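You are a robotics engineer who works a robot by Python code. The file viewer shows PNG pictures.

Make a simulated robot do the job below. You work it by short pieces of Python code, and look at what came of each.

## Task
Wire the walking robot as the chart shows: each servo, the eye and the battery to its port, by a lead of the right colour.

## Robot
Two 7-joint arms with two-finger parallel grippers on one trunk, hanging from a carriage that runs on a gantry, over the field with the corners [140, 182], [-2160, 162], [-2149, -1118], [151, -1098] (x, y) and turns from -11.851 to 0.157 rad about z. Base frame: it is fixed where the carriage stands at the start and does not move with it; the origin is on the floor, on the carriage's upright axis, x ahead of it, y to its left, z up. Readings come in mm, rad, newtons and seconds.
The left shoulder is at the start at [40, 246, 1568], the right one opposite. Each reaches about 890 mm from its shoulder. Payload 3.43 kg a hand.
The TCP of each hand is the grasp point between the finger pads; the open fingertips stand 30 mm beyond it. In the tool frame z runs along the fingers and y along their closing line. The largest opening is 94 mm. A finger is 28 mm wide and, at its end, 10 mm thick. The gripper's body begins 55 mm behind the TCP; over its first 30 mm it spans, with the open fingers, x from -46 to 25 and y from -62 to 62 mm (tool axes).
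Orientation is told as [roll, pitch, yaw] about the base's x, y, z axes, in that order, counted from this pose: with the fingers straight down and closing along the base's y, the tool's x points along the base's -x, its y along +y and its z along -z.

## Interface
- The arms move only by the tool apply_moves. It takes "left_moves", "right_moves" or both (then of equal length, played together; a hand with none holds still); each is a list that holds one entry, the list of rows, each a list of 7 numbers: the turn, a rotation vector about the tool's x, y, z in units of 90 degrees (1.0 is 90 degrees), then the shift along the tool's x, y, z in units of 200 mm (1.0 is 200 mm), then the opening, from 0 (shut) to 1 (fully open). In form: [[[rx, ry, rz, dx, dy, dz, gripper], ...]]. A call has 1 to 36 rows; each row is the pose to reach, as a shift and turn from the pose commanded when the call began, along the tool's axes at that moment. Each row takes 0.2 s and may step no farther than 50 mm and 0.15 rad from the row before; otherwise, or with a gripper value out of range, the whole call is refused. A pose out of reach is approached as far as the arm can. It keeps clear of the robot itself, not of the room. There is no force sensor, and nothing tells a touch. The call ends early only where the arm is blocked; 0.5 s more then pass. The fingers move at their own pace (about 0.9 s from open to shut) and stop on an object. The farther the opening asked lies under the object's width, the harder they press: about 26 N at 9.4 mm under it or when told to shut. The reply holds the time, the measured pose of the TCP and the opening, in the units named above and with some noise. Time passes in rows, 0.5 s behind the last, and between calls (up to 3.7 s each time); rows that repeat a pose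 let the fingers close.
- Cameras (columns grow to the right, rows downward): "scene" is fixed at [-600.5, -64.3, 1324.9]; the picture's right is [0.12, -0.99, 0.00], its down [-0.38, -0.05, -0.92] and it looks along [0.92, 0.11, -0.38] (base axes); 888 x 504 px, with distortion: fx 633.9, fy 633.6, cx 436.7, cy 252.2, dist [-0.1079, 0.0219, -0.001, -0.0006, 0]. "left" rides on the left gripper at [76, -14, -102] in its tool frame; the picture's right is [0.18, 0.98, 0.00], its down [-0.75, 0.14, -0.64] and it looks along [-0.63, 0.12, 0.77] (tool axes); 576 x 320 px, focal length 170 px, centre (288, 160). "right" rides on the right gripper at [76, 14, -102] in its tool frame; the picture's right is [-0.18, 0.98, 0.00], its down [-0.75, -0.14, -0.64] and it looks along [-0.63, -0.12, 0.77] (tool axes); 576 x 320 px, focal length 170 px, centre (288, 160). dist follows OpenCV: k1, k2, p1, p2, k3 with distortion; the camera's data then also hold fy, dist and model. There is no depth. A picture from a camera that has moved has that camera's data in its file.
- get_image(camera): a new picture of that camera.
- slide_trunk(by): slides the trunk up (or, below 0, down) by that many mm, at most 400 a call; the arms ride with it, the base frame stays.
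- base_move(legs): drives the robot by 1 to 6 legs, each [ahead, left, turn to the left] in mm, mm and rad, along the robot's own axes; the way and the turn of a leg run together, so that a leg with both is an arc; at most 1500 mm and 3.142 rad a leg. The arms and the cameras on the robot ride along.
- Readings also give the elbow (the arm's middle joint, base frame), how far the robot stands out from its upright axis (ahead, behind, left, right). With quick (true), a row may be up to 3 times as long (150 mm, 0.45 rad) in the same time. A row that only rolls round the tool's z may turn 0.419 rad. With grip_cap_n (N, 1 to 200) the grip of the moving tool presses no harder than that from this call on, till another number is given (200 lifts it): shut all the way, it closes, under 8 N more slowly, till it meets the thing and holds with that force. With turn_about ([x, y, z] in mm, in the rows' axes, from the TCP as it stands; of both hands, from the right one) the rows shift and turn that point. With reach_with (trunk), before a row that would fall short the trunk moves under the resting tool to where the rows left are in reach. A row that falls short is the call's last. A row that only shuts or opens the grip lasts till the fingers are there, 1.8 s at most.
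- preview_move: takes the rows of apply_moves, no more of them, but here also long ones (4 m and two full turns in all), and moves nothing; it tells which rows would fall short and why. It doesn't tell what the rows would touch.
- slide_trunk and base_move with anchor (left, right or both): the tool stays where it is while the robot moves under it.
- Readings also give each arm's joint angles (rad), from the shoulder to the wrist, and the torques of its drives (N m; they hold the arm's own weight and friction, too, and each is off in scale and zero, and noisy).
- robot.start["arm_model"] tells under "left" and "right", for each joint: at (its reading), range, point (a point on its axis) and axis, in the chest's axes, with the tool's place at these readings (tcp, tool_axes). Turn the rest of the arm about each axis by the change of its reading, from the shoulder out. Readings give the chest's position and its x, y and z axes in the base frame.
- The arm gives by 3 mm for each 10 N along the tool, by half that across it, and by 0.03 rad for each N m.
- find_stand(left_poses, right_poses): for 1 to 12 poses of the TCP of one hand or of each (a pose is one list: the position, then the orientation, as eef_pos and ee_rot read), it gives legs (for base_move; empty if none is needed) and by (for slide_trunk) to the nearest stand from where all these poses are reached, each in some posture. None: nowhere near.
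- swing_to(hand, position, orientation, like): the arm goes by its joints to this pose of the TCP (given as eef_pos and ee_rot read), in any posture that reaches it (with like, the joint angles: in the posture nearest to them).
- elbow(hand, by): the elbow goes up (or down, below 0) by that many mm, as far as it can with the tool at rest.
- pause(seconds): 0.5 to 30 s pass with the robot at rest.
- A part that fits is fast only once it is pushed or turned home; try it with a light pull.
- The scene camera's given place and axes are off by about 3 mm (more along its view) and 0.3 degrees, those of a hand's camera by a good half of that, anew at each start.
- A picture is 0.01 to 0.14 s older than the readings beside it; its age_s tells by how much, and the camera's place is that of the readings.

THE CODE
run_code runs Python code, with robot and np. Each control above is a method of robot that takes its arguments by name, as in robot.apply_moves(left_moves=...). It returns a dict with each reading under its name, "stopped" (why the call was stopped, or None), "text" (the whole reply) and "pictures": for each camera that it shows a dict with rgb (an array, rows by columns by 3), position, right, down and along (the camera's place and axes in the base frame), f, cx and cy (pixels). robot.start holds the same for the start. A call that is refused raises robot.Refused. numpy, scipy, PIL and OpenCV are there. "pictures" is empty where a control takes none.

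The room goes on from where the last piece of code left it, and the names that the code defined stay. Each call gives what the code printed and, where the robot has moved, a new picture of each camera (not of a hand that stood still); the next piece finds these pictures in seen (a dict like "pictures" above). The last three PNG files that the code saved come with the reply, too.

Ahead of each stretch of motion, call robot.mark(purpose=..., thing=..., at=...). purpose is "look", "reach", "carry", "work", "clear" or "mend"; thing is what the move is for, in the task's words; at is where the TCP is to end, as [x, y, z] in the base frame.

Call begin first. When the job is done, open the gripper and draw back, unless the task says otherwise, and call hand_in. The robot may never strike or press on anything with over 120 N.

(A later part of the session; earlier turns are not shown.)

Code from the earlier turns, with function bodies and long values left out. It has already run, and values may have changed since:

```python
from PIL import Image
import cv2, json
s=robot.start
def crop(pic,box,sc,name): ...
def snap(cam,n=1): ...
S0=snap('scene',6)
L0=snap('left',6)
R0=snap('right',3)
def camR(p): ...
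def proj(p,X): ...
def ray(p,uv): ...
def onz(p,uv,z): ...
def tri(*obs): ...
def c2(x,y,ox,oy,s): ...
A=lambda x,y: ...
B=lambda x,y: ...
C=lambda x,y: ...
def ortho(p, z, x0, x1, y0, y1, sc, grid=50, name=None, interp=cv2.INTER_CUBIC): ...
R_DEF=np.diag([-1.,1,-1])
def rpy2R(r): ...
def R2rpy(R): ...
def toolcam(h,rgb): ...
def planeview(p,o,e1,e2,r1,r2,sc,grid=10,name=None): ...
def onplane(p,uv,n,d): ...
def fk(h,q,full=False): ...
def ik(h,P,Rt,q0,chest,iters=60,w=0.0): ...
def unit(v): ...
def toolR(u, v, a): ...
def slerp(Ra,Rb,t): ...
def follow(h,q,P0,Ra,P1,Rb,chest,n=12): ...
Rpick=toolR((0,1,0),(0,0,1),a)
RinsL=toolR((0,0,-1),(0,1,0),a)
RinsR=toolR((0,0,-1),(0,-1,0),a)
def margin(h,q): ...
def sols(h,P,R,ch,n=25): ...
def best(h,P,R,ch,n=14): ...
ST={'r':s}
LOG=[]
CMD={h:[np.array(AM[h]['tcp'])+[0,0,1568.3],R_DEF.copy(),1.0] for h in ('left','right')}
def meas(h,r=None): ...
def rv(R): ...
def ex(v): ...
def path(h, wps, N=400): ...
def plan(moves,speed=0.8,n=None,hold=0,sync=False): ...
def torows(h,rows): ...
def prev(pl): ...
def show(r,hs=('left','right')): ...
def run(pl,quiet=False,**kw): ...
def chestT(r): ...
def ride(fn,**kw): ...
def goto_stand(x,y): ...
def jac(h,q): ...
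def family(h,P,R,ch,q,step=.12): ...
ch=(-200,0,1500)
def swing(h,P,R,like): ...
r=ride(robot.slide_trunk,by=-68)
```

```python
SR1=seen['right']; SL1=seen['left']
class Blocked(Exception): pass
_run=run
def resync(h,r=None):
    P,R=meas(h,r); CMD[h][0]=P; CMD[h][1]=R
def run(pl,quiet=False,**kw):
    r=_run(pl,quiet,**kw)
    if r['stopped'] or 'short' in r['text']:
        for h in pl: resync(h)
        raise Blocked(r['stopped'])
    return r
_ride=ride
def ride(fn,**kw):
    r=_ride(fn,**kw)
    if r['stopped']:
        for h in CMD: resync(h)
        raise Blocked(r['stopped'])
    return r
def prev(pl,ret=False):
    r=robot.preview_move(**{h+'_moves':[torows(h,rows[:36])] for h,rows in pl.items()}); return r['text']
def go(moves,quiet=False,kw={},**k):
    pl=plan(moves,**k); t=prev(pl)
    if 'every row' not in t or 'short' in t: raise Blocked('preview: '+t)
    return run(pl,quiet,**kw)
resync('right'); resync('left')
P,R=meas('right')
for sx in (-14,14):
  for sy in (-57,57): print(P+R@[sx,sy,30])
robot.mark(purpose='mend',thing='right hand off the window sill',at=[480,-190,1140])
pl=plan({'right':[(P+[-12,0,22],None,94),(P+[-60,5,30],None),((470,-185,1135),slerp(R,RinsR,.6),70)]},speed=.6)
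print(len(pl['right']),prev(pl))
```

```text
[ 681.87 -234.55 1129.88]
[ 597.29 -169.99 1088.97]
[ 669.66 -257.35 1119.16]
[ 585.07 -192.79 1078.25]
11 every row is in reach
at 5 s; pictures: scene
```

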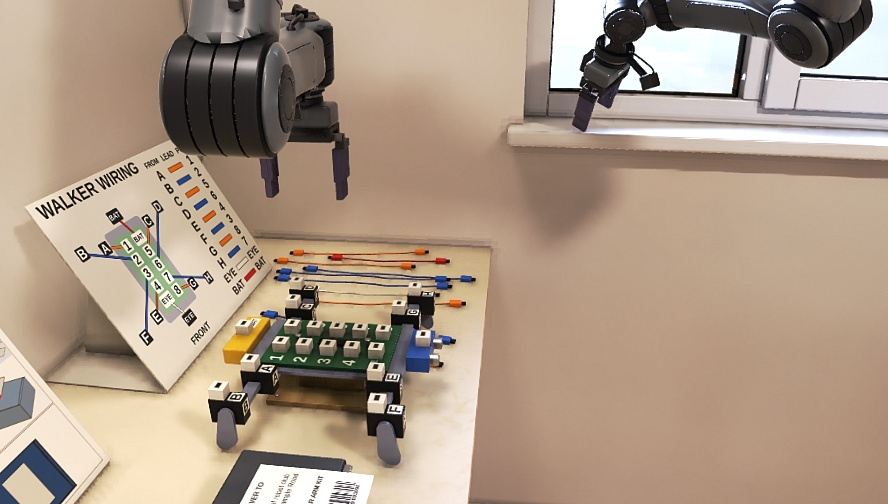

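```python
r=run(pl)
print(r['right_joint torques'])
```

```text
right [ 469.4 -186.1 1131.2] err [-0.6 -1.1 -3.8] rot err [ -8. -13.  -0.] open 74.0 q [0.517, 0.567, -0.705, 1.773, -1.272, -0.651, 0.756] el [206.4, -493.7, 1307.1]
t 7.8 chest [-0.4, -80.1, 1553.6] stopped None
[14.35, 2.81, 6.75, 5.65, 0.47, 0.15, 0.11]
at 8 s; pictures: scene, right
```

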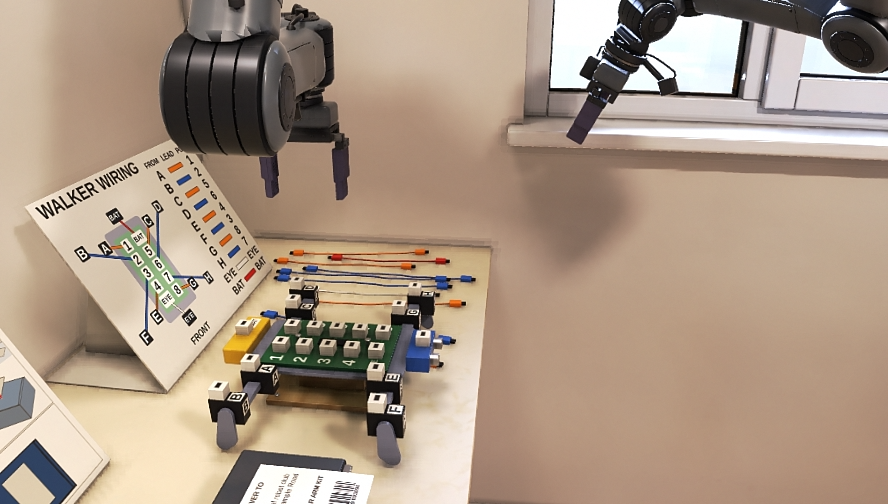

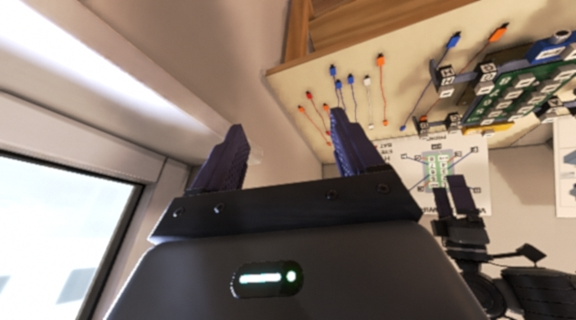

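```python
SR2=seen['right']; resync('right')
ZT=824.
def gpts(o=94):
    g=[]
    for sy in (-1,1):
        for sx in (-14,14):
            g+= [(sx,sy*o/2,30),(sx,sy*(o/2+10),30),(sx,sy*(o/2+18),-50)]
        for sx in (-46,25): g+=[(sx,sy*62,-55),(sx,sy*62,-110)]
        g+=[(95,sy*30,-102),(76,sy*30,-85),(95,sy*30,-135)]
    return np.array(g,float)
def clear_pts(X,rad=0):
    X=np.atleast_2d(X); x,y,z=X.T
    def box(lo,hi): return np.linalg.norm(np.maximum(np.maximum(np.array(lo)-X,X-np.array(hi)),0),axis=1)
    d={'table':box((-900,-33,780),(640,585,ZT)),'wallx':640-x,'wally':585-y,'sill':box((568,-1500,1045),(700,-55,1085)),
       'walker':np.minimum(box((-55,40,824),(275,270,912)),box((60,15,824),(150,300,912)))}
    t=np.clip(((y-385)*.461+(z-824)*.887),0,300); dx=np.maximum(np.maximum(44-x,x-470),0)
    d['chart']=np.sqrt((y-385-t*.461)**2+(z-824-t*.887)**2+dx**2)
    return {k:float((v-rad).min()) for k,v in d.items()}
def clear_pose(P,R,o): return clear_pts(P+gpts(o)@R.T)
def clear_arm(h,q,ch):
    p,R,pts,ax=fk(h,q,True); pts=pts+ch
    X=np.vstack([np.linspace(pts[3],pts[4],6),pts[5],pts[6]]); rad=np.r_[75,62,55,50,50,55,52,40]
    return clear_pts(X,rad)
def mind(ds): return {k:round(min(d[k] for d in ds)) for k in ds[0]}
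def clear_plan(pl): return {h:mind([clear_pose(P,R,o*94) for P,R,o in rows]) for h,rows in pl.items()}
ch=np.array([0,-80,1500.]); q0=np.array(ST['r']['left_joint angles'])
Ppre=np.array([380,245,895.]); q1,e,pts=ik('left',Ppre,Rpick,[0.47,0.3,-1.18,0.9,-0.6,-1.67,0.0],ch); print(q1,e)
for t in np.linspace(0,1,11):
    q=q0+(q1-q0)*t; P,R=fk('left',q); print(round(t,1),(P+ch).round(),R[:,2],mind([clear_pose(P+ch,R,94)]),mind([clear_arm('left',q,ch)])['walker'])
```

```text
[ 0.38  0.37 -1.01  1.07 -0.72 -1.85 -0.06] 4.195270037917437e-06
0.0 [ 241.  229. 1025.] [-0.  0. -1.] {'table': 171, 'wallx': 353, 'wally': 291, 'sill': 358, 'walker': 83, 'chart': 166} 208
0.1 [ 269.  188. 1002.] [-0.05 -0.01 -1.  ] {'table': 146, 'wallx': 309, 'wally': 330, 'sill': 314, 'walker': 59, 'chart': 191} 185
0.2 [291. 152. 982.] [-0.09  0.01 -1.  ] {'table': 126, 'wallx': 274, 'wally': 367, 'sill': 279, 'walker': 41, 'chart': 214} 167
0.3 [306. 122. 964.] [-0.13  0.06 -0.99] {'table': 107, 'wallx': 249, 'wally': 395, 'sill': 258, 'walker': 23, 'chart': 233} 152
0.4 [316. 103. 946.] [-0.16  0.15 -0.98] {'table': 89, 'wallx': 231, 'wally': 414, 'sill': 225, 'walker': 7, 'chart': 246} 137
0.5 [324.  95. 929.] [-0.17  0.26 -0.95] {'table': 70, 'wallx': 222, 'wally': 428, 'sill': 197, 'walker': 0, 'chart': 250} 122
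0.6 [330. 100. 913.] [-0.16  0.38 -0.91] {'table': 53, 'wallx': 217, 'wally': 434, 'sill': 186, 'walker': 0, 'chart': 245} 105
0.7 [338. 119. 899.] [-0.14  0.52 -0.84] {'table': 39, 'wallx': 214, 'wally': 420, 'sill': 190, 'walker': 1, 'chart': 228} 90
0.8 [349. 150. 890.] [-0.1   0.65 -0.76] {'table': 31, 'wallx': 211, 'wally': 393, 'sill': 205, 'walker': 12, 'chart': 201} 78
0.9 [363. 193. 888.] [-0.05  0.77 -0.64] {'table': 32, 'wallx': 206, 'wally': 355, 'sill': 228, 'walker': 27, 'chart': 165} 73
1.0 [380. 245. 895.] [-0.    0.87 -0.5 ] {'table': 44, 'wallx': 195, 'wally': 307, 'sill': 259, 'walker': 40, 'chart': 126} 77
at 8 s; pictures: none, as the robot has not moved
```

```python
def simrows(h,q,rows,ch):
    qs=[];cl=[];worst=0
    for P,R,o in rows:
        q,e,pts=ik(h,P,R,q,np.array(ch,float),15); qs.append(q); cl.append(clear_arm(h,q,np.array(ch,float))); worst=max(worst,e)
    return np.array(qs),mind(cl),worst,pts
# check my solver against the robot's on the last right-hand move
r0=LOG[-2][0]; qs,cl,w,pts=simrows('right',np.array(r0['right_joint angles']),pl['right'],(0,-80,1553)); print(qs[-1],ST['r']['right_joint angles'])
P0,R0_=fk('left',q0); sv=CMD['left']; CMD['left']=[P0+ch,R0_,1.]
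pl=plan({'left':[((350,245,975),slerp(R_DEF,Rpick,.6),55),(Ppre,Rpick,32)]}); CMD['left']=sv
print(clear_plan(pl))
for qq,pts in family('left',P0+ch,R0_,ch,q0,.15):
    if qq[1]<0: continue
    qs,cl,w,p2=simrows('left',qq,pl['left'],ch); print(pts[3].round(),qq,'->',qs[-1],'min q2',qs[:,1].min().round(2),round(w,3),cl['walker'],cl['chart'])
```

```text
[ 0.42  0.43 -0.49  1.74 -1.43 -0.75  0.7 ] [0.517, 0.567, -0.705, 1.773, -1.272, -0.651, 0.756]
{'left': {'table': 44, 'wallx': 184, 'wally': 289, 'sill': 243, 'walker': 43, 'chart': 126}}
[-111.  181. 1196.] [-0.55  0.04  0.07  2.26  0.47 -1.72 -0.5 ] -> [ 0.39  0.42 -1.14  1.15 -0.32 -1.84 -0.37] min q2 0.07 0.0 77 164
[-109.  198. 1196.] [-0.55  0.09  0.02  2.25  0.59 -1.73 -0.55] -> [ 0.39  0.43 -1.16  1.16 -0.24 -1.84 -0.43] min q2 0.12 0.0 77 160
[-106.  215. 1196.] [-0.54  0.15 -0.03  2.25  0.71 -1.74 -0.6 ] -> [ 0.39  0.43 -1.19  1.16 -0.16 -1.84 -0.49] min q2 0.17 0.0 77 157
[-101.  232. 1197.] [-0.53  0.2  -0.08  2.24  0.83 -1.75 -0.65] -> [ 0.4   0.43 -1.21  1.16 -0.11 -1.84 -0.53] min q2 0.23 0.0 77 154
[ -94.  249. 1199.] [-0.51  0.26 -0.13  2.23  0.94 -1.77 -0.69] -> [ 0.4   0.43 -1.21  1.16 -0.11 -1.84 -0.53] min q2 0.28 0.0 77 150
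[ -86.  267. 1200.] [-0.49  0.32 -0.18  2.23  1.06 -1.78 -0.73] -> [ 0.4   0.43 -1.21  1.16 -0.11 -1.84 -0.53] min q2 0.34 0.0 77 147
[ -77.  284. 1203.] [-0.47  0.38 -0.24  2.22  1.18 -1.8  -0.77] -> [ 0.4   0.43 -1.21  1.16 -0.11 -1.84 -0.53] min q2 0.4 0.0 77 145
[ -66.  302. 1206.] [-0.44  0.44 -0.3   2.21  1.29 -1.82 -0.81] -> [ 0.4   0.43 -1.21  1.16 -0.11 -1.84 -0.53] min q2 0.43 0.0 77 143
[ -54.  319. 1211.] [-0.41  0.5  -0.37  2.2   1.4  -1.85 -0.84] -> [ 0.4   0.43 -1.21  1.16 -0.11 -1.84 -0.53] min q2 0.43 0.0 77 140
at 8 s; pictures: none, as the robot has not moved
```

```python
robot.mark(purpose='reach',thing='white lead',at=[380,245,895])
r=ride(robot.slide_trunk,by=-50)
resync('left'); resync('right')
pl=plan({'left':[((350,245,975),slerp(R_DEF,Rpick,.6),55),(Ppre,Rpick,32)],'right':[((380,-90,950),RinsR,40)]})
print(clear_plan(pl),prev(pl))
```

```text
left [ 243.2  229.1 1026. ] err [-0.3 -1.5  1.3] rot err [0. 0. 0.] open 94.1 q [-0.552, -0.019, 0.122, 2.258, 0.337, -1.716, -0.449] el [-107.0, 163.7, 1195.6]
right [ 470.3 -186.3 1080.2] err [-0.1 -1.6  0.6] rot err [0. 0. 0.] open 69.8 q [0.515, 0.565, -0.703, 1.77, -1.271, -0.651, 0.752] el [206.4, -489.1, 1255.0]
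t 9.0 chest [0.6, -78.7, 1502.0] stopped None
[[1.0, -0.0033, 0.0], [0.0033, 1.0, 0.0], [0.0, 0.0, 1.0]]
{'left': {'table': 44, 'wallx': 184, 'wally': 289, 'sill': 243, 'walker': 43, 'chart': 126}, 'right': {'table': 108, 'wallx': 117, 'wally': 648, 'sill': 47, 'walker': 129, 'chart': 460}} left hand would fall short: row 2, 3, 4, 5, 6, 7, 8, 9, 10, 11, 12, 13, 14, 15, 16, 17, 18, 19, 20 (row 2: the arm would meet the robot's body; short by 4.0 mm and 0.035 rad; another posture of the arm reaches the last pose; with reach_with the robot looks for a place from which the rows are in reach)
at 9 s; pictures: scene, right, left
```

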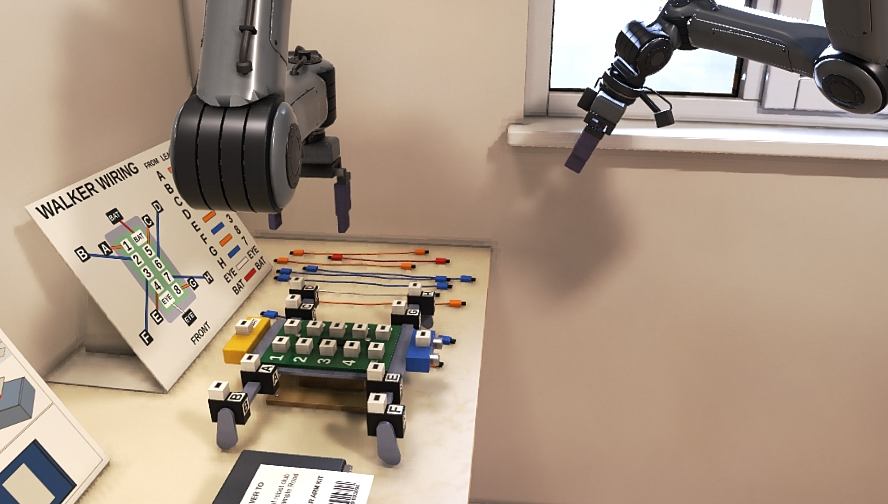

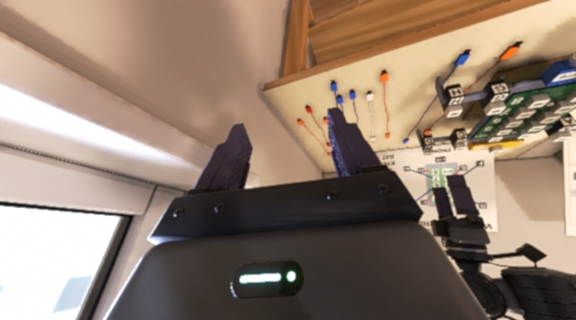

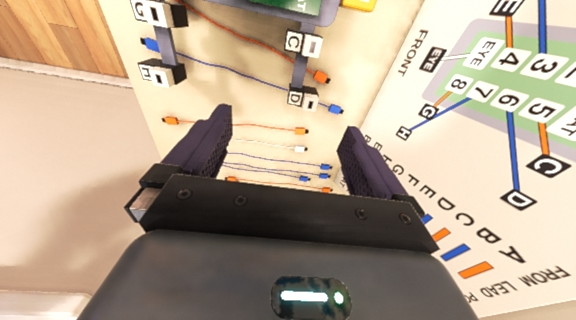

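```python
def grab(cam,n=3):
    p=snap(cam,n); p['r']=ST['r']; p['cmd']={h:list(CMD[h]) for h in CMD}; return p
L1=grab('left',4); R1=grab('right',3); S1=grab('scene',3)
crop(L1,(120,0,380,200),5.5,'a.png')
for w in [[((290,290,1020),slerp(R_DEF,Rpick,.1),80),((360,290,975),slerp(R_DEF,Rpick,.55),55)],
          [((310,320,1020),slerp(R_DEF,Rpick,.2),80),((370,300,960),slerp(R_DEF,Rpick,.65),55)],
          [((330,250,1010),ex([0,0,-.6])@R_DEF,80),((380,260,960),slerp(RinsL,Rpick,.6),55)],
          [((330,300,1010),ex([.3,0,0])@R_DEF,80),((380,280,960),slerp(R_DEF,Rpick,.7),55)]]:
    pl=plan({'left':w+[(Ppre,Rpick,32)]}); print(clear_plan(pl),prev(pl)[:200])
```

```text
{'left': {'table': 44, 'wallx': 176, 'wally': 237, 'sill': 256, 'walker': 43, 'chart': 107}} left hand would fall short: row 4, 5, 6, 7, 8, 9, 10, 11, 12, 13, 14, 15, 16, 17, 18, 19, 20, 21 (row 4: the arm would meet the robot's body; short by 14.0 mm and 0.087 rad; another posture of the arm
{'left': {'table': 44, 'wallx': 173, 'wally': 209, 'sill': 259, 'walker': 43, 'chart': 89}} left hand would fall short: row 2, 3, 4, 5, 6, 7, 8, 9, 10, 11, 12, 13, 14, 15, 16, 17, 18, 19, 20 (row 2: the arm would meet the robot's body; short by 13.0 mm and 0.035 rad; another posture of the a
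{'left': {'table': 44, 'wallx': 189, 'wally': 251, 'sill': 246, 'walker': 43, 'chart': 126}} every row is in reach
{'left': {'table': 44, 'wallx': 164, 'wally': 228, 'sill': 254, 'walker': 43, 'chart': 103}} left hand would fall short: row 8, 9, 10, 11, 12, 13, 14, 15, 16, 17, 18, 19, 20, 21, 22, 23 (row 8: the arm would meet the robot's body; short by 7.0 mm and 0.087 rad; another posture of the arm reac
at 9 s; pictures: scene, a.png
```

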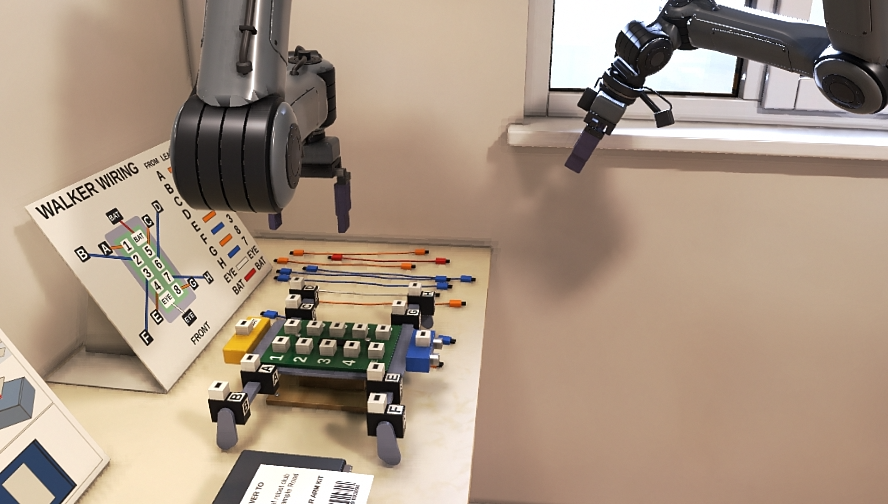

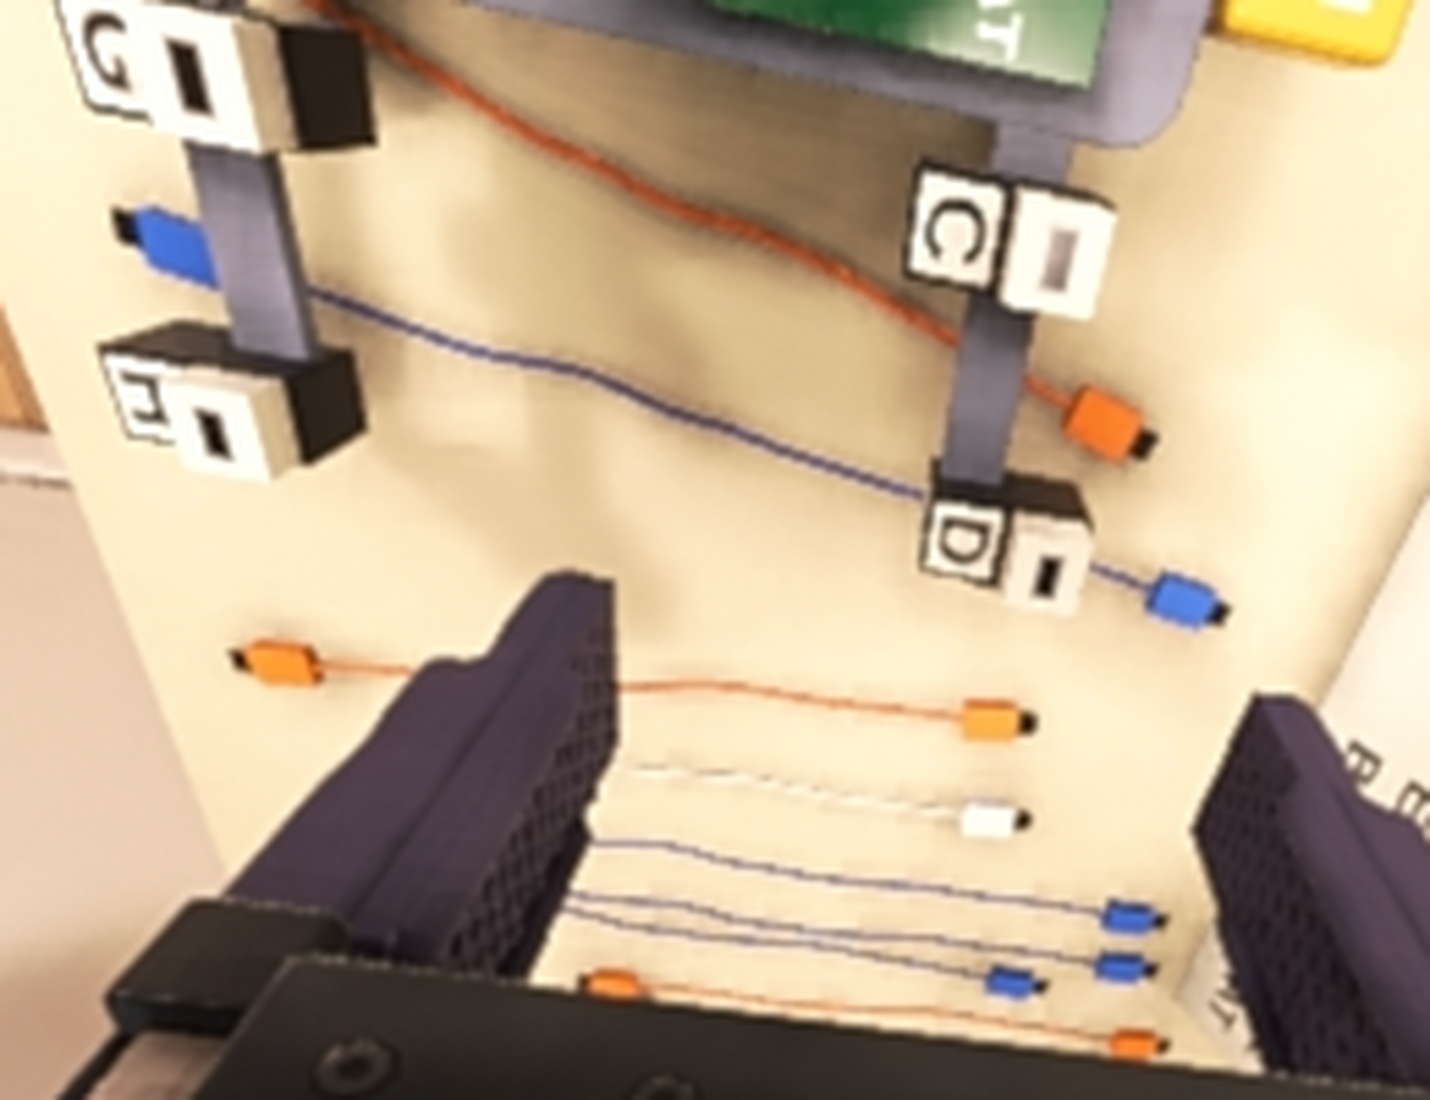

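```python
r=go({'left':[((330,250,1010),ex([0,0,-.6])@R_DEF,80),((380,260,960),slerp(RinsL,Rpick,.6),55),(Ppre,Rpick,32)],'right':[((380,-90,950),RinsR,40)]})
L2=grab('left',4); R2=grab('right',3); S2=grab('scene',3)
crop(L2,(190,60,390,220),6,'a.png'); crop(R2,(200,0,576,200),3.5,'b.png')
```

```text
left [381.3 245.5 896. ] err [1.3 0.5 1. ] rot err [-2. -4. -1.] open 32.5 q [0.394, 0.431, -1.192, 1.161, -0.148, -1.836, -0.497] el [176.6, 280.9, 1208.7]
right [379.4 -89.5 951.1] err [-0.6  0.5  1.1] rot err [ 5.  4. -8.] open 41.0 q [0.389, 0.391, -0.895, 1.489, -1.033, -0.538, 0.354] el [182.1, -434.0, 1210.9]
t 15.1 chest [0.5, -78.6, 1502.0] stopped None
at 15 s; pictures: scene, right, left, a.png, b.png
```

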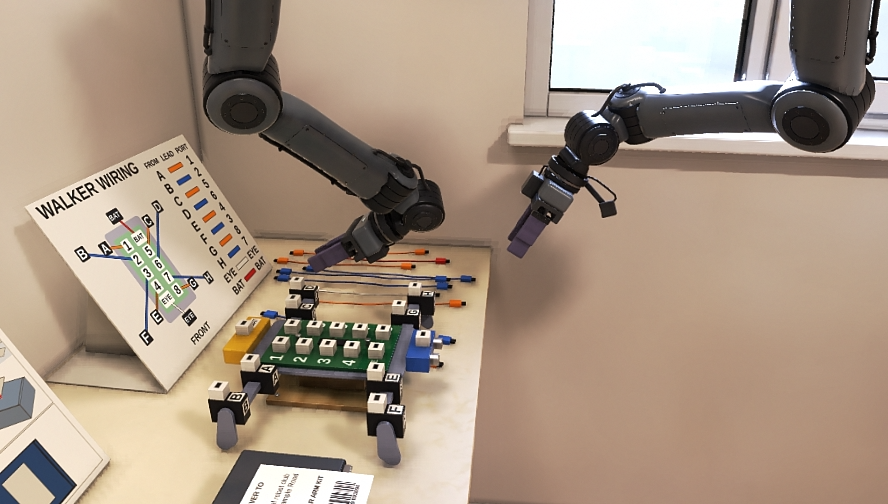

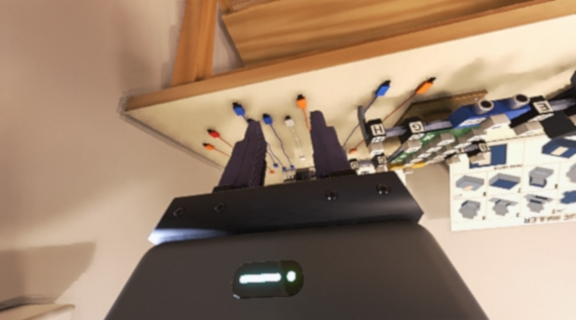

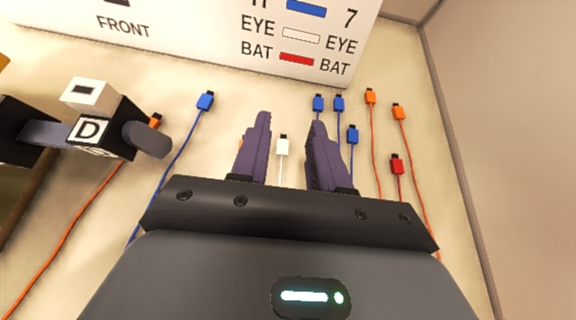

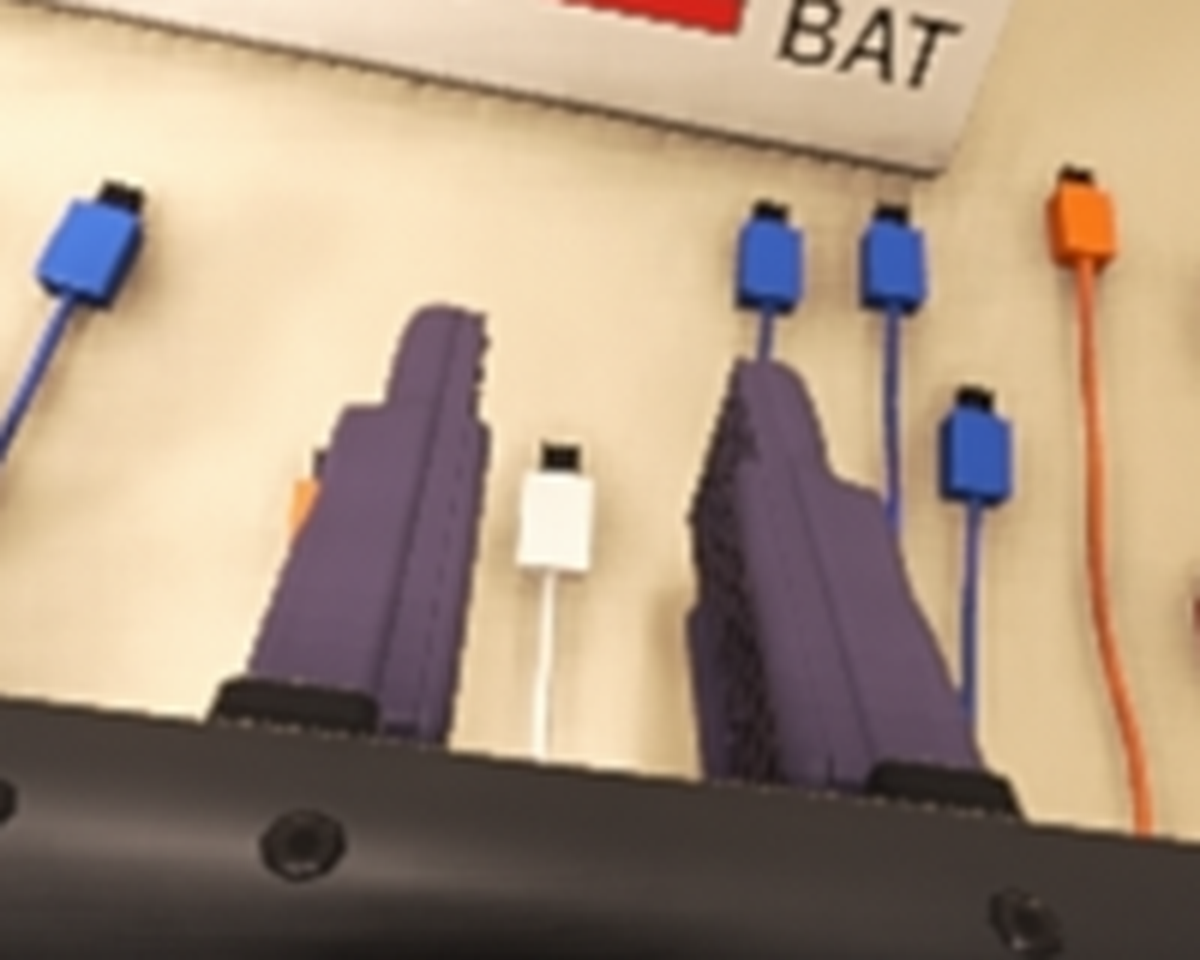

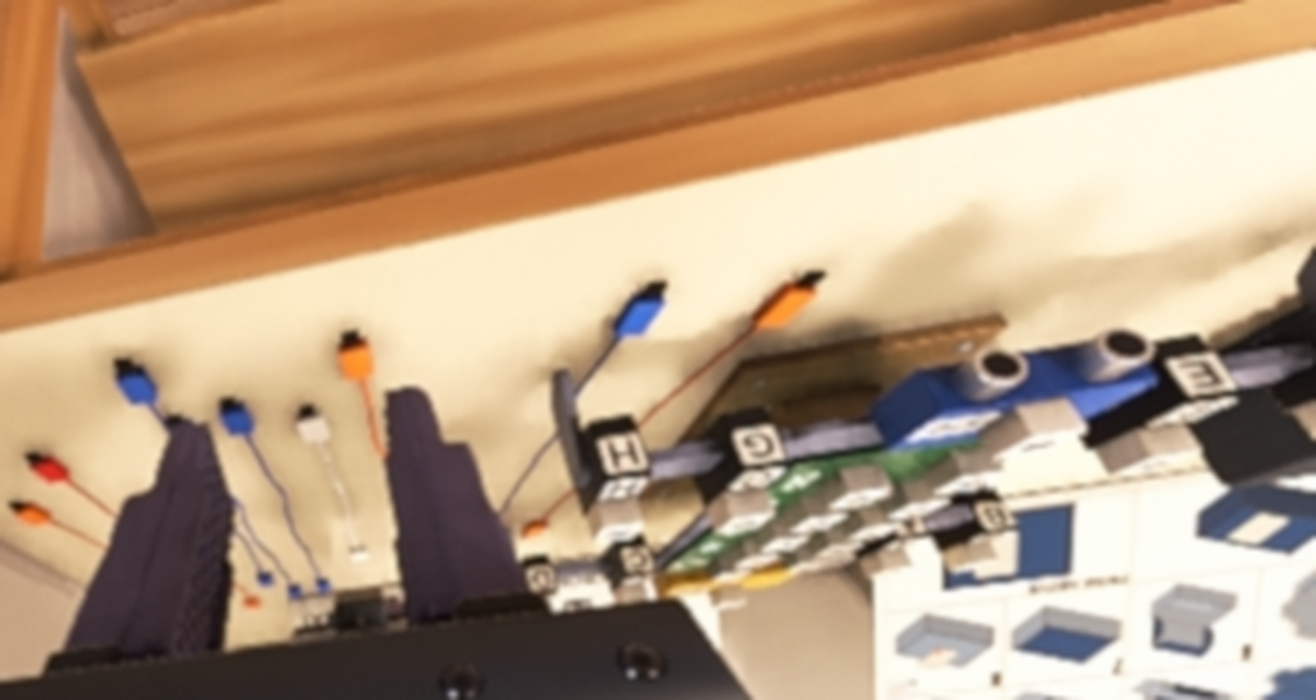

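```python
from scipy.ndimage import gaussian_filter
def rays(p,U,V):
    x=(U-p['cx'])/p['f']; y=(V-p['cy'])/p.get('fy',p['f'])
    if 'dist' in p:
        q=cv2.undistortPoints(np.stack([x.ravel(),y.ravel()],1)[:,None,:].astype(float),np.eye(3),np.array(p['dist']))[:,0]; x=q[:,0].reshape(U.shape); y=q[:,1].reshape(U.shape)
    return np.stack([x,y,np.ones_like(x)],-1)
def corners(b):
    c,R,hs=b[:3]; sg=np.array([[i,j,k] for i in(-1,1) for j in(-1,1) for k in(-1,1)]); return c+(sg*hs)@R.T
FACES=[(0,-1,[0,1,3,2]),(0,1,[4,5,7,6]),(1,-1,[0,1,5,4]),(1,1,[2,3,7,6]),(2,-1,[0,2,6,4]),(2,1,[1,3,7,5])]
SS=12
def labels(p,boxes,roi):
    # painter's algorithm; boxes (c,R,half,name) are given far to near
    x0,y0,x1,y1=roi; lab=np.zeros(((y1-y0)*SS,(x1-x0)*SS),np.uint8); names={}
    for b in boxes:
        c,R,hs,nm=b[:4]; uv=proj(p,corners(b)); pts=np.round(((uv-[x0,y0])*SS-.5)*16).astype(np.int32); oc=R.T@(p['position']-c)
        for ax,sg,idx in FACES:
            if sg*oc[ax]>hs[ax] and hs[(ax+1)%3]>1e-3 and hs[(ax+2)%3]>1e-3:
                key=nm if (len(b)>4 and b[4]) else (nm,ax,sg); k=names.setdefault(key,len(names)+1)
                cv2.fillConvexPoly(lab,pts[idx],int(k),cv2.LINE_8,4)
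    return lab,names
def cover(m,sig):
    h,w=m.shape; a=cv2.resize(m.astype(np.float32),(w//4,h//4),interpolation=cv2.INTER_AREA)
    a=cv2.GaussianBlur(a,(0,0),sig*3,borderType=cv2.BORDER_REPLICATE); return cv2.resize(a,(w//SS,h//SS),interpolation=cv2.INTER_AREA)
SIG={'left':.5,'right':.7,'scene':.4}
def mkroi(p,boxes,pad=3):
    uv=np.vstack([proj(p,corners(b)) for b in boxes]); H,W=p['rgb'].shape[:2]
    roi=(max(0,int(uv[:,0].min()-pad)),max(0,int(uv[:,1].min()-pad)),min(W,int(uv[:,0].max()+pad+1)),min(H,int(uv[:,1].max()+pad+1)))
    lab,_=labels(p,boxes,roi); m=cover(lab>0,.3)>.3
    m=cv2.dilate(m.astype(np.uint8),cv2.getStructuringElement(cv2.MORPH_ELLIPSE,(2*int(pad)-1,2*int(pad)-1)))>0
    return roi,m
def resid(p,boxes,roi,m,img=False,wt=None):
    x0,y0,x1,y1=roi; lab,names=labels(p,boxes,roi); sig=SIG[p['cam']]
    cs=[cover(lab==k,sig) for k in names.values()]; bg=1-np.sum(cs,0)
    yy,xx=np.mgrid[0:y1-y0,0:x1-x0]; xx=(xx-xx.mean())/10; yy=(yy-yy.mean())/10
    A=np.stack(cs+[bg,bg*xx,bg*yy],-1); I=p['rgb'][y0:y1,x0:x1].astype(float); Am=A[m]; Im=I[m]
    w=np.ones(len(Am)) if wt is None else wt
    Aw=Am*w[:,None]; pri=np.zeros((A.shape[-1],3)); pri[:-2]=Im.mean(0)
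    co=np.linalg.solve(Aw.T@Am+.02*np.eye(A.shape[-1]),Aw.T@Im+.02*pri)
    if img: return np.clip(A@co,0,255)*m[...,None],I
    return (Am@co-Im)
def gn(fun,x0,steps,iters=12,prior=None):
    x=np.array(x0,float); steps=np.array(steps,float); idx=np.nonzero(steps)[0]; lam=1e-3
    def F(x):
        r=fun(x)
        return r if prior is None else np.r_[r,prior(x)]
    r=F(x)
    for it in range(iters):
        J=np.stack([(F(x+np.eye(len(x))[i]*steps[i])-F(x-np.eye(len(x))[i]*steps[i]))/2 for i in idx],1); H=J.T@J; ok=False
        for k in range(5):
            d=-np.linalg.solve(H+lam*np.diag(np.diag(H))+1e-9*np.eye(len(idx)),J.T@r); d*=min(1,6/np.abs(d).max()); xn=x.copy(); xn[idx]+=d*steps[idx]; rn=F(xn)
            if rn@rn<r@r: ok=True; lam/=3; break
            lam=lam*8+1e-2
        if not ok: break
        x,r=xn,rn
        if np.abs(d).max()<.04: break
    cov=np.linalg.inv(H+1e-9*np.eye(len(idx)))*(r@r/len(r))*6; sd=np.zeros(len(x)); sd[idx]=np.sqrt(np.diag(cov))*steps[idx]
    return x,sd,np.sqrt(np.mean(r**2))
def robust(r,c=25.):
    n=np.linalg.norm(r,axis=1,keepdims=True)+1e-9; return (r/n*c*np.sqrt(np.log1p((n/c)**2))).ravel()
DIM=dict(W=14.,L=20.,T=10.,w=8.,l=7.,t=4.)
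def plugboxes(c,R,cam,D=None,cord=10):
    # plug axes: x across (width), y towards the nose, z flat-face normal
    D=D or DIM; B=[(c,R,np.array([D['W'],D['L'],D['T']])/2,'body')]; oc=R.T@(cam-c)
    nose=(c+R[:,1]*(D['L']+D['l'])/2,R,np.array([D['w'],D['l'],D['t']])/2,'nose',True)
    B=B+[nose] if oc[1]>D['L']/2 else [nose]+B
    if cord:
        cb=(c-R[:,1]*(D['L']+cord)/2,R,np.array([1.2,cord/2,1.2]),'cord',True); B=B+[cb] if oc[1]<-D['L']/2 else [cb]+B
    return B
def fitviews(views,boxfn,x0,steps,prior=None,pad=3,rounds=2,iters=10,maskfn=None,roifn=None):
    x=np.array(x0,float)
    for k in range(rounds):
        rm=[mkroi(p,(roifn or boxfn)(x,p),pad+(1 if k==0 and rounds>1 else 0)) for p in views]
        if maskfn: rm=[(roi,m&maskfn(p,roi)) for p,(roi,m) in zip(views,rm)]
        x,sd,e=gn(lambda x:np.concatenate([robust(resid(p,boxfn(x,p),roi,m)) for p,(roi,m) in zip(views,rm)]),x,steps,iters,prior)
    vis=[]
    for p,(roi,m) in zip(views,rm):
        a,b=resid(p,boxfn(x,p),roi,m,True); sc=max(2,int(260/max(a.shape[:2])))
        big=cv2.resize(b.astype(np.uint8),None,fx=sc,fy=sc,interpolation=cv2.INTER_CUBIC); ov=big.copy()
        lab,_=labels(p,boxfn(x,p),roi); lab=cv2.resize(lab,(ov.shape[1],ov.shape[0]),interpolation=cv2.INTER_NEAREST)
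        ed=np.zeros(lab.shape,bool); ed[1:]|=lab[1:]!=lab[:-1]; ed[:,1:]|=lab[:,1:]!=lab[:,:-1]; ov[ed]=(0,255,0)
        vis.append(np.vstack([big,ov]))
    return x,sd,e,vis
def sheet(vis,name,maxw=1700):
    rows=[[]];w=0
    for v in vis:
        if w+v.shape[1]>maxw and rows[-1]: rows.append([]);w=0
        rows[-1].append(v); w+=v.shape[1]+4
    ims=[]
    for rr in rows:
        H=max(v.shape[0] for v in rr); ims.append(np.hstack([np.pad(v,((0,H-v.shape[0]+4),(0,4),(0,0))) for v in rr]))
    W=max(i.shape[1] for i in ims); Image.fromarray(np.vstack([np.pad(i,((0,0),(0,W-i.shape[1]),(0,0))) for i in ims])).save(name)
def flatR(yaw): return ex([0,0,yaw])
Q=lambda x,y:c2(x,y,190,60,6)
L0['cam']='left';S0['cam']='scene'
print('tri',tri((L0,C(1208,541)),(L1,c2(1181,600,120,0,5.5)),(L2,Q(91,252))))
print('tri',tri((L0,C(1104,946)),(L1,c2(1010,982,120,0,5.5)),(L2,Q(977,456))))
print('tri',tri((L0,C(1056,770)),(L1,c2(987,820,120,0,5.5)),(L2,Q(556,521))))
vis=[]
for nm,p,uv,yaw in [('b4L',L2,Q(91,252),-.15),('b1L',L2,Q(977,456),0),('b3L',L2,Q(770,265),0),('wL',L2,Q(556,521),0),('o4L',L1,c2(1103,424,120,0,5.5),-.3),('b4L',L1,c2(1181,600,120,0,5.5),-.15)]:
    c=onz(p,uv,829)
    def bf(x,p): return plugboxes(np.array([x[0],x[1],829]),flatR(x[2]),p['position'],dict(W=x[3],L=x[4],T=x[5],w=x[6],l=x[7],t=4.))
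    x,sd,e,v=fitviews([p],bf,[c[0],c[1],yaw,14,20,10,8,7],[.3,.3,.03,.4,.4,.4,.4,.4]); vis+=v; print(nm,x,sd,round(e,1))
sheet(vis,'a.png')
```

```text
tri (array([281.79, 324.73, 822.26]), [array([0.6, 0.2]), array([-0.1,  0.5]), array([-0.9,  0.9])])
tri (array([476.76, 312.99, 819.87]), [array([0.3, 0.6]), array([-0. ,  0.4]), array([-1.9,  1.1])])
tri (array([384.12, 280.71, 821.89]), [array([0.3, 0.2]), array([0. , 0.2]), array([-0.8,  0.8])])
b4L [286.34 320.56  -0.13  12.52  19.48   7.66   6.94   7.  ] [0.05 0.1  0.01 0.12 0.17 0.23 0.18 0.2 ] 11.1
b1L [473.72 308.78  -0.04  13.29  19.5    6.48   6.77   6.79] [0.05 0.08 0.   0.12 0.15 0.2  0.16 0.19] 8.1
b3L [425.67 348.67   0.01  13.06  19.63   6.63   6.98   6.69] [0.05 0.11 0.01 0.14 0.23 0.26 0.25 0.26] 8.9
wL [384.3  276.6    0.03  12.36  20.1   11.32   7.11   7.55] [0.05 0.14 0.   0.16 0.12 0.58 0.12 0.2 ] 7.4
o4L [230.49 279.72  -0.26  13.5   19.65  12.19   7.6    7.07] [0.1  0.13 0.01 0.31 0.21 1.58 0.2  0.24] 8.5
b4L [278.54 322.19  -0.16  12.38  19.36   8.29   6.51   6.85] [0.09 0.15 0.01 0.24 0.31 0.64 0.23 0.29] 8.4
at 15 s; pictures: a.png
```

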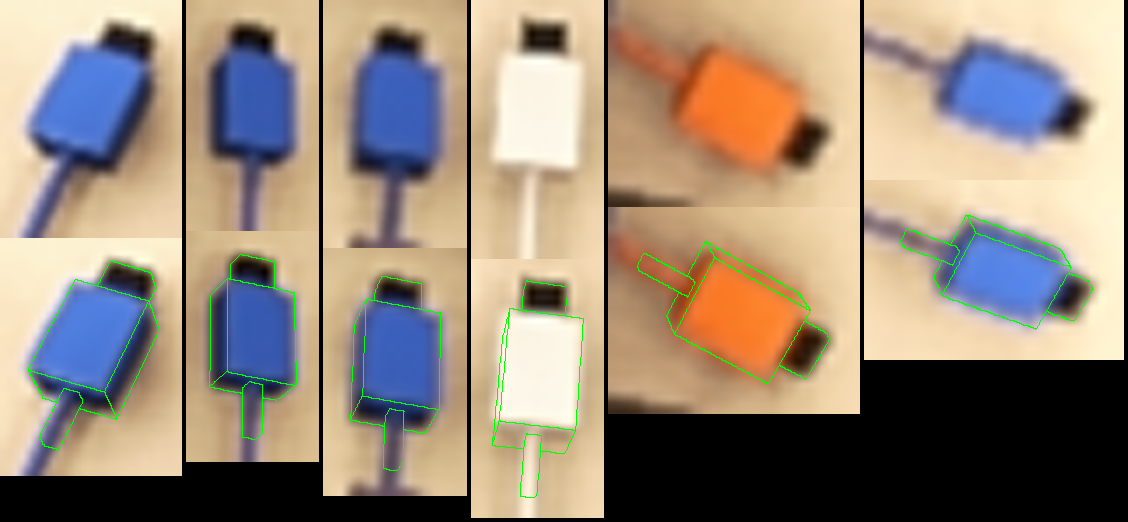

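```python
for nm,p,h,r in [('L0',L0,'left',s),('L1',L1,'left',L1['r']),('L2',L2,'left',L2['r']),('R0',R0,'right',s),('R1',R1,'right',R1['r']),('R2',R2,'right',R2['r'])]:
    P,R=meas(h,r); tc=toolcam(h,None); c,A_=chestT(r); Pf,Rf=fk(h,r[h+'_joint angles']); Pf=c+A_@Pf; Rf=A_@Rf
    Rc=camR(p).T@camR(tc); Pc=p['position']-Rc@tc['position']
    print(nm,'cam-derived tcp',Pc,'eef-cam',P-Pc,'fk-cam',Pf-Pc,'rot eef-cam',rv(R@Rc.T)*1000,'fk-cam',rv(Rf@Rc.T)*1000)
crop(R1,(280,30,576,180),5,'a.png'); crop(L2,(0,60,230,200),6,'b.png')
```

```text
L0 cam-derived tcp [ 241.59  308.58 1094.5 ] eef-cam [-0.99 -0.78  1.5 ] fk-cam [-0.27  0.36  1.22] rot eef-cam [ 2.1   0.05 -0.2 ] fk-cam [ 0.39 -0.56 -3.27]
L1 cam-derived tcp [ 243.24  228.55 1025.83] eef-cam [-0.04  0.55  0.17] fk-cam [-0.35  0.9   0.37] rot eef-cam [ 1.77  0.08 -2.63] fk-cam [-0.43 -0.64 -2.2 ]
L2 cam-derived tcp [382.76 245.   895.69] eef-cam [-1.46  0.5   0.31] fk-cam [-1.22  0.31  0.82] rot eef-cam [-1.05  0.69 -1.81] fk-cam [-1.27  0.93  0.01]
R0 cam-derived tcp [ 526.7 -415.  1095.1] eef-cam [ 1.9  0.  -0.6] fk-cam [ 1.78 -0.44 -0.87] rot eef-cam [ 0.98 -1.09 -0.25] fk-cam [-0.85  0.68 -0.9 ]
R1 cam-derived tcp [ 468.81 -187.56 1080.66] eef-cam [ 1.49  1.26 -0.46] fk-cam [1.28 1.97 0.36] rot eef-cam [0.16 1.23 2.32] fk-cam [ 1.91 -0.6   2.71]
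R2 cam-derived tcp [378.76 -90.91 949.76] eef-cam [0.64 1.41 1.34] fk-cam [0.94 1.54 1.19] rot eef-cam [ 1.46 -0.24  0.23] fk-cam [ 1.06 -1.64 -0.09]
at 15 s; pictures: a.png, b.png
```

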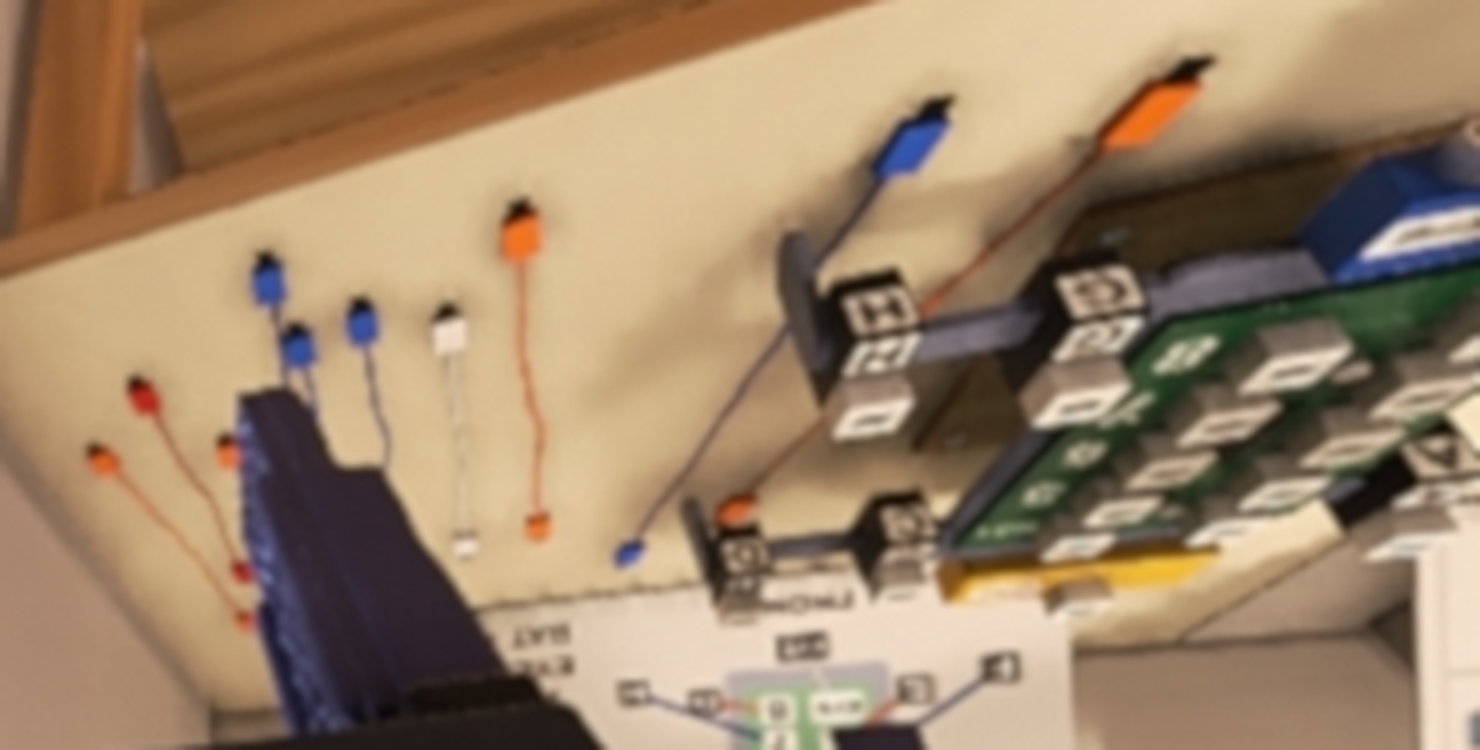

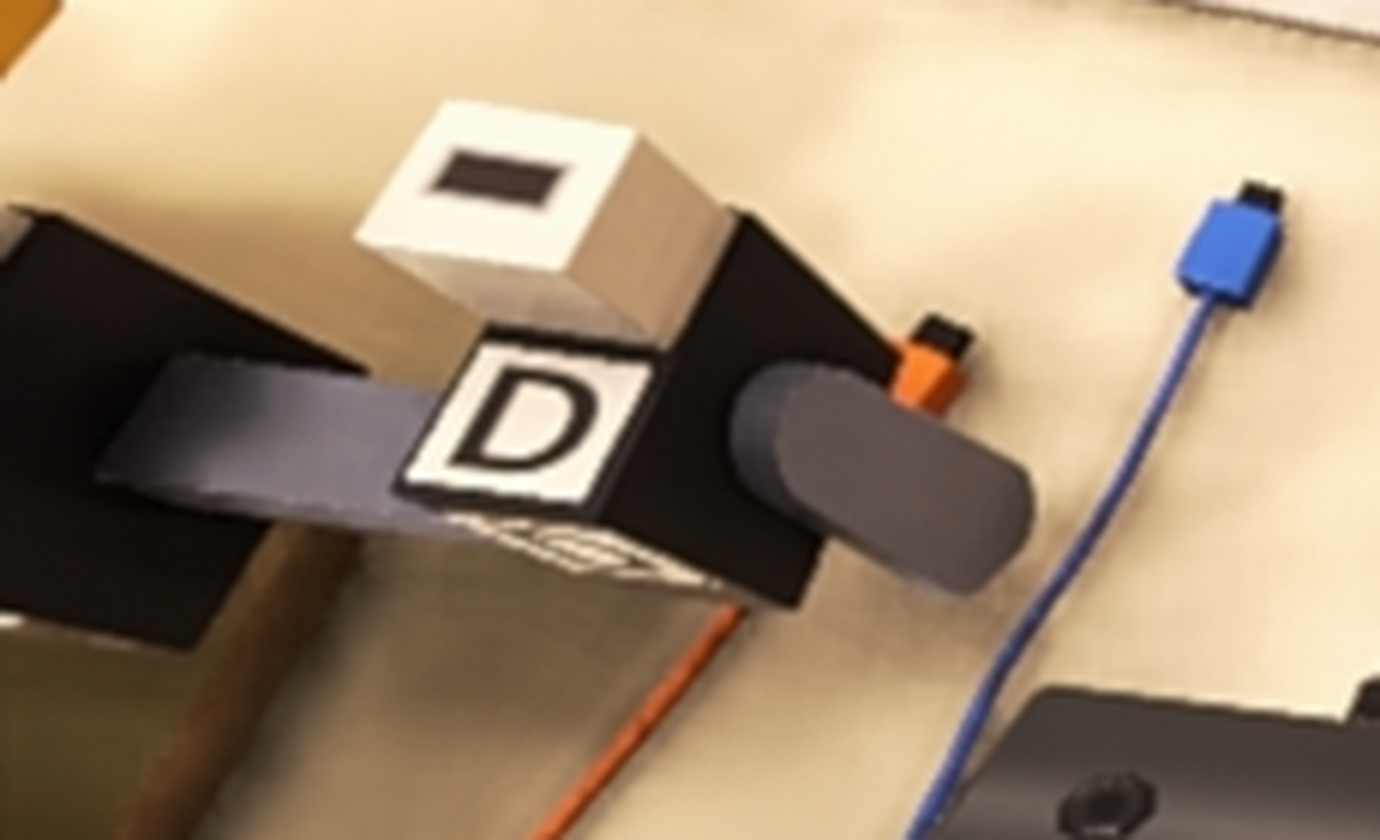

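```python
def toolpose(h,r):
    P,R=meas(h,r); c,A_=chestT(r); Pf,Rf=fk(h,r[h+'_joint angles']); Pf=c+A_@Pf; Rf=A_@Rf
    U,_,Vt=np.linalg.svd(Rf); Rf=U@Vt
    return (P+Pf)/2,slerp(R,Rf,.5)
MOUNT={'left':np.zeros(6),'right':np.zeros(6),'scene':np.zeros(6)}
S_NOM={k:S0[k].copy() for k in ('position','right','down','along')}
def setcam(p,mount=None,dp=None):
    # put the calibrated pose into the picture dict
    h=p['cam']; m=MOUNT[h] if mount is None else mount
    if h=='scene':
        Rc=camR(S_NOM).T; U,_,Vt=np.linalg.svd(Rc); Rc=ex(m[3:]/1000)@U@Vt; pos=S_NOM['position']+m[:3]
    else:
        if 'tp' not in p: p['tp']=toolpose(h,p['r'])
        P,R=p['tp']; tc=toolcam(h,None)
        if dp is not None: P=P+dp[:3]; R=ex(dp[3:]/1000)@R
        Rc=R@ex(m[3:]/1000)@camR(tc).T; pos=P+R@(tc['position']+m[:3])
    p['position']=pos; p['right'],p['down'],p['along']=Rc.T; return p
L0['r']=s; R0['r']=s; R0['cam']='right'; SR2['r']=LOG[3][0]; SR2['cam']='right'; print(SR2['r']['t'])
V={'S0':S0,'L0':L0,'L1':L1,'L2':L2,'R1':R1,'R2':R2,'SR2':SR2}
for p in V.values(): setcam(p)
SK0={'A':(25,241),'B':(-36,255),'E':(25.5,84),'F':(-35.5,69),'C':(192,242),'D':(254,257),'G':(193,85),'H':(255,71.5),'bat':(108,283),'eye':(109,39),
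 '1':(72,218),'2':(72,187),'3':(72,156),'4':(72,124.5),'EYE':(72,93),'BAT':(118,218),'5':(118,187),'6':(118.5,156),'7':(119,125),'8':(119,93.5)}
YAW=0.003
def slotbox(c,sw=9.,sh=5.): return [(np.array(c,float),flatR(YAW),np.array([sw/2,sh/2,1e-4]),'slot',True)]
def fitslot(p,c,top=(16,14),free=True):
    c=np.array(c,float)
    def bf(x,p): return slotbox([x[0],x[1],c[2]],x[2],x[3])
    x=np.array([c[0],c[1],9,5.])
    for k in range(3):
        tb=slotbox([x[0],x[1],c[2]],*top); roi,_=mkroi(p,tb,3); m=cover(labels(p,tb,roi)[0]>0,.2)>.5
        x,sd,e=gn(lambda x:robust(resid(p,bf(x,p),roi,m),60),x,[.3,.3,.5*free,.4*free],8,lambda x:np.array([(x[2]-9)*6,(x[3]-5)*6]))
    big=cv2.resize(p['rgb'][roi[1]:roi[3],roi[0]:roi[2]],None,fx=8,fy=8,interpolation=cv2.INTER_CUBIC)
    for b in (bf(x,p),slotbox([x[0],x[1],c[2]],*top)):
        cv2.polylines(big,[np.round((proj(p,corners(b[0])[[0,2,6,4]])-roi[:2])*8-.5).astype(np.int32)],True,(0,255,0),1)
    return np.array([x[0],x[1],c[2]]),x[2:],e,big
OBS=[]; vis=[]
for k,xy in SK0.items():
    c,sz,e,v=fitslot(S0,[*xy,912]); OBS.append(('S0',k,proj(S0,c)[0],.15)); vis.append(v); print(k,c,sz,round(e,1))
for vn,k,uv in [('L0','C',C(953,172)),('L0','D',C(998,480)),('L0','H',C(226,337)),('L1','C',c2(1058,257,120,0,5.5)),('L1','D',c2(1047,577,120,0,5.5)),('L1','G',c2(190,77,120,0,5.5)),('L1','H',c2(212,432,120,0,5.5)),('L2','D',c2(497,179,0,60,6)),
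   ('R1','H',c2(872,418,280,30,5)),('R1','G',c2(1073,407,280,30,5)),('R1','8',c2(1295,370,280,30,5)),('R1','7',c2(1226,425,280,30,5))]:
    p=V[vn]; c,sz,e,v=fitslot(p,onz(p,uv,908)); OBS.append((vn,k,proj(p,c)[0],.2 if vn[0]=='L' else .35)); vis.append(v); print(vn,k,c,sz,round(e,1))
sheet(vis,'a.png',1400)
```

```text
7.8
A [ 25.25 240.77 912.  ] [9.96 5.51] 8.5
B [-36.52 254.25 912.  ] [9.87 5.43] 6.6
E [ 26.02  83.69 912.  ] [9.61 5.45] 8.2
F [-35.3   69.35 912.  ] [9.87 5.35] 13.9
C [191.93 241.84 912.  ] [10.39  5.17] 11.0
D [253.48 256.21 912.  ] [9.38 5.76] 4.4
G [193.15  84.83 912.  ] [8.51 5.26] 7.7
H [255.34  71.31 912.  ] [9.74 5.16] 7.3
bat [108.27 283.04 912.  ] [10.2  5.4] 8.6
eye [109.88  38.55 912.  ] [10.14  5.24] 8.1
1 [ 71.91 217.86 912.  ] [9.23 5.37] 10.0
2 [ 72.17 186.55 912.  ] [9.98 5.29] 9.3
3 [ 72.32 155.42 912.  ] [8.96 5.28] 13.0
4 [ 72.49 124.23 912.  ] [9.   5.13] 7.6
EYE [ 72.68  93.   912.  ] [9.31 5.34] 11.1
BAT [118.5  218.21 912.  ] [9.12 5.42] 13.1
5 [119.02 186.92 912.  ] [8.91 5.12] 13.2
6 [118.77 155.71 912.  ] [9.49 5.13] 10.1
7 [119.52 124.58 912.  ] [9.33 5.16] 12.1
8 [119.37  93.31 912.  ] [9.57 5.29] 7.0
L0 C [186.86 244.64 908.  ] [9.91 4.68] 3.2
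L0 D [249.26 259.4  908.  ] [9.26 4.09] 5.9
L0 H [250.94  71.57 908.  ] [9.13 4.04] 5.8
L1 C [187.04 246.62 908.  ] [10.11  4.71] 6.0
L1 D [249.45 261.04 908.  ] [9.62 4.6 ] 5.9
L1 G [188.13  86.52 908.  ] [9.66 4.58] 5.7
L1 H [250.9   72.95 908.  ] [9.16 4.4 ] 7.2
L2 D [248.21 261.21 908.  ] [10.25  5.22] 6.4
R1 H [255.33  73.72 908.  ] [8.82 3.18] 5.2
R1 G [193.28  87.62 908.  ] [9.75 3.3 ] 5.8
R1 8 [143.02  86.07 908.  ] [8.81 1.95] 7.4
R1 7 [141.53 117.71 908.  ] [11.03  4.38] 5.9
at 15 s; pictures: a.png
```

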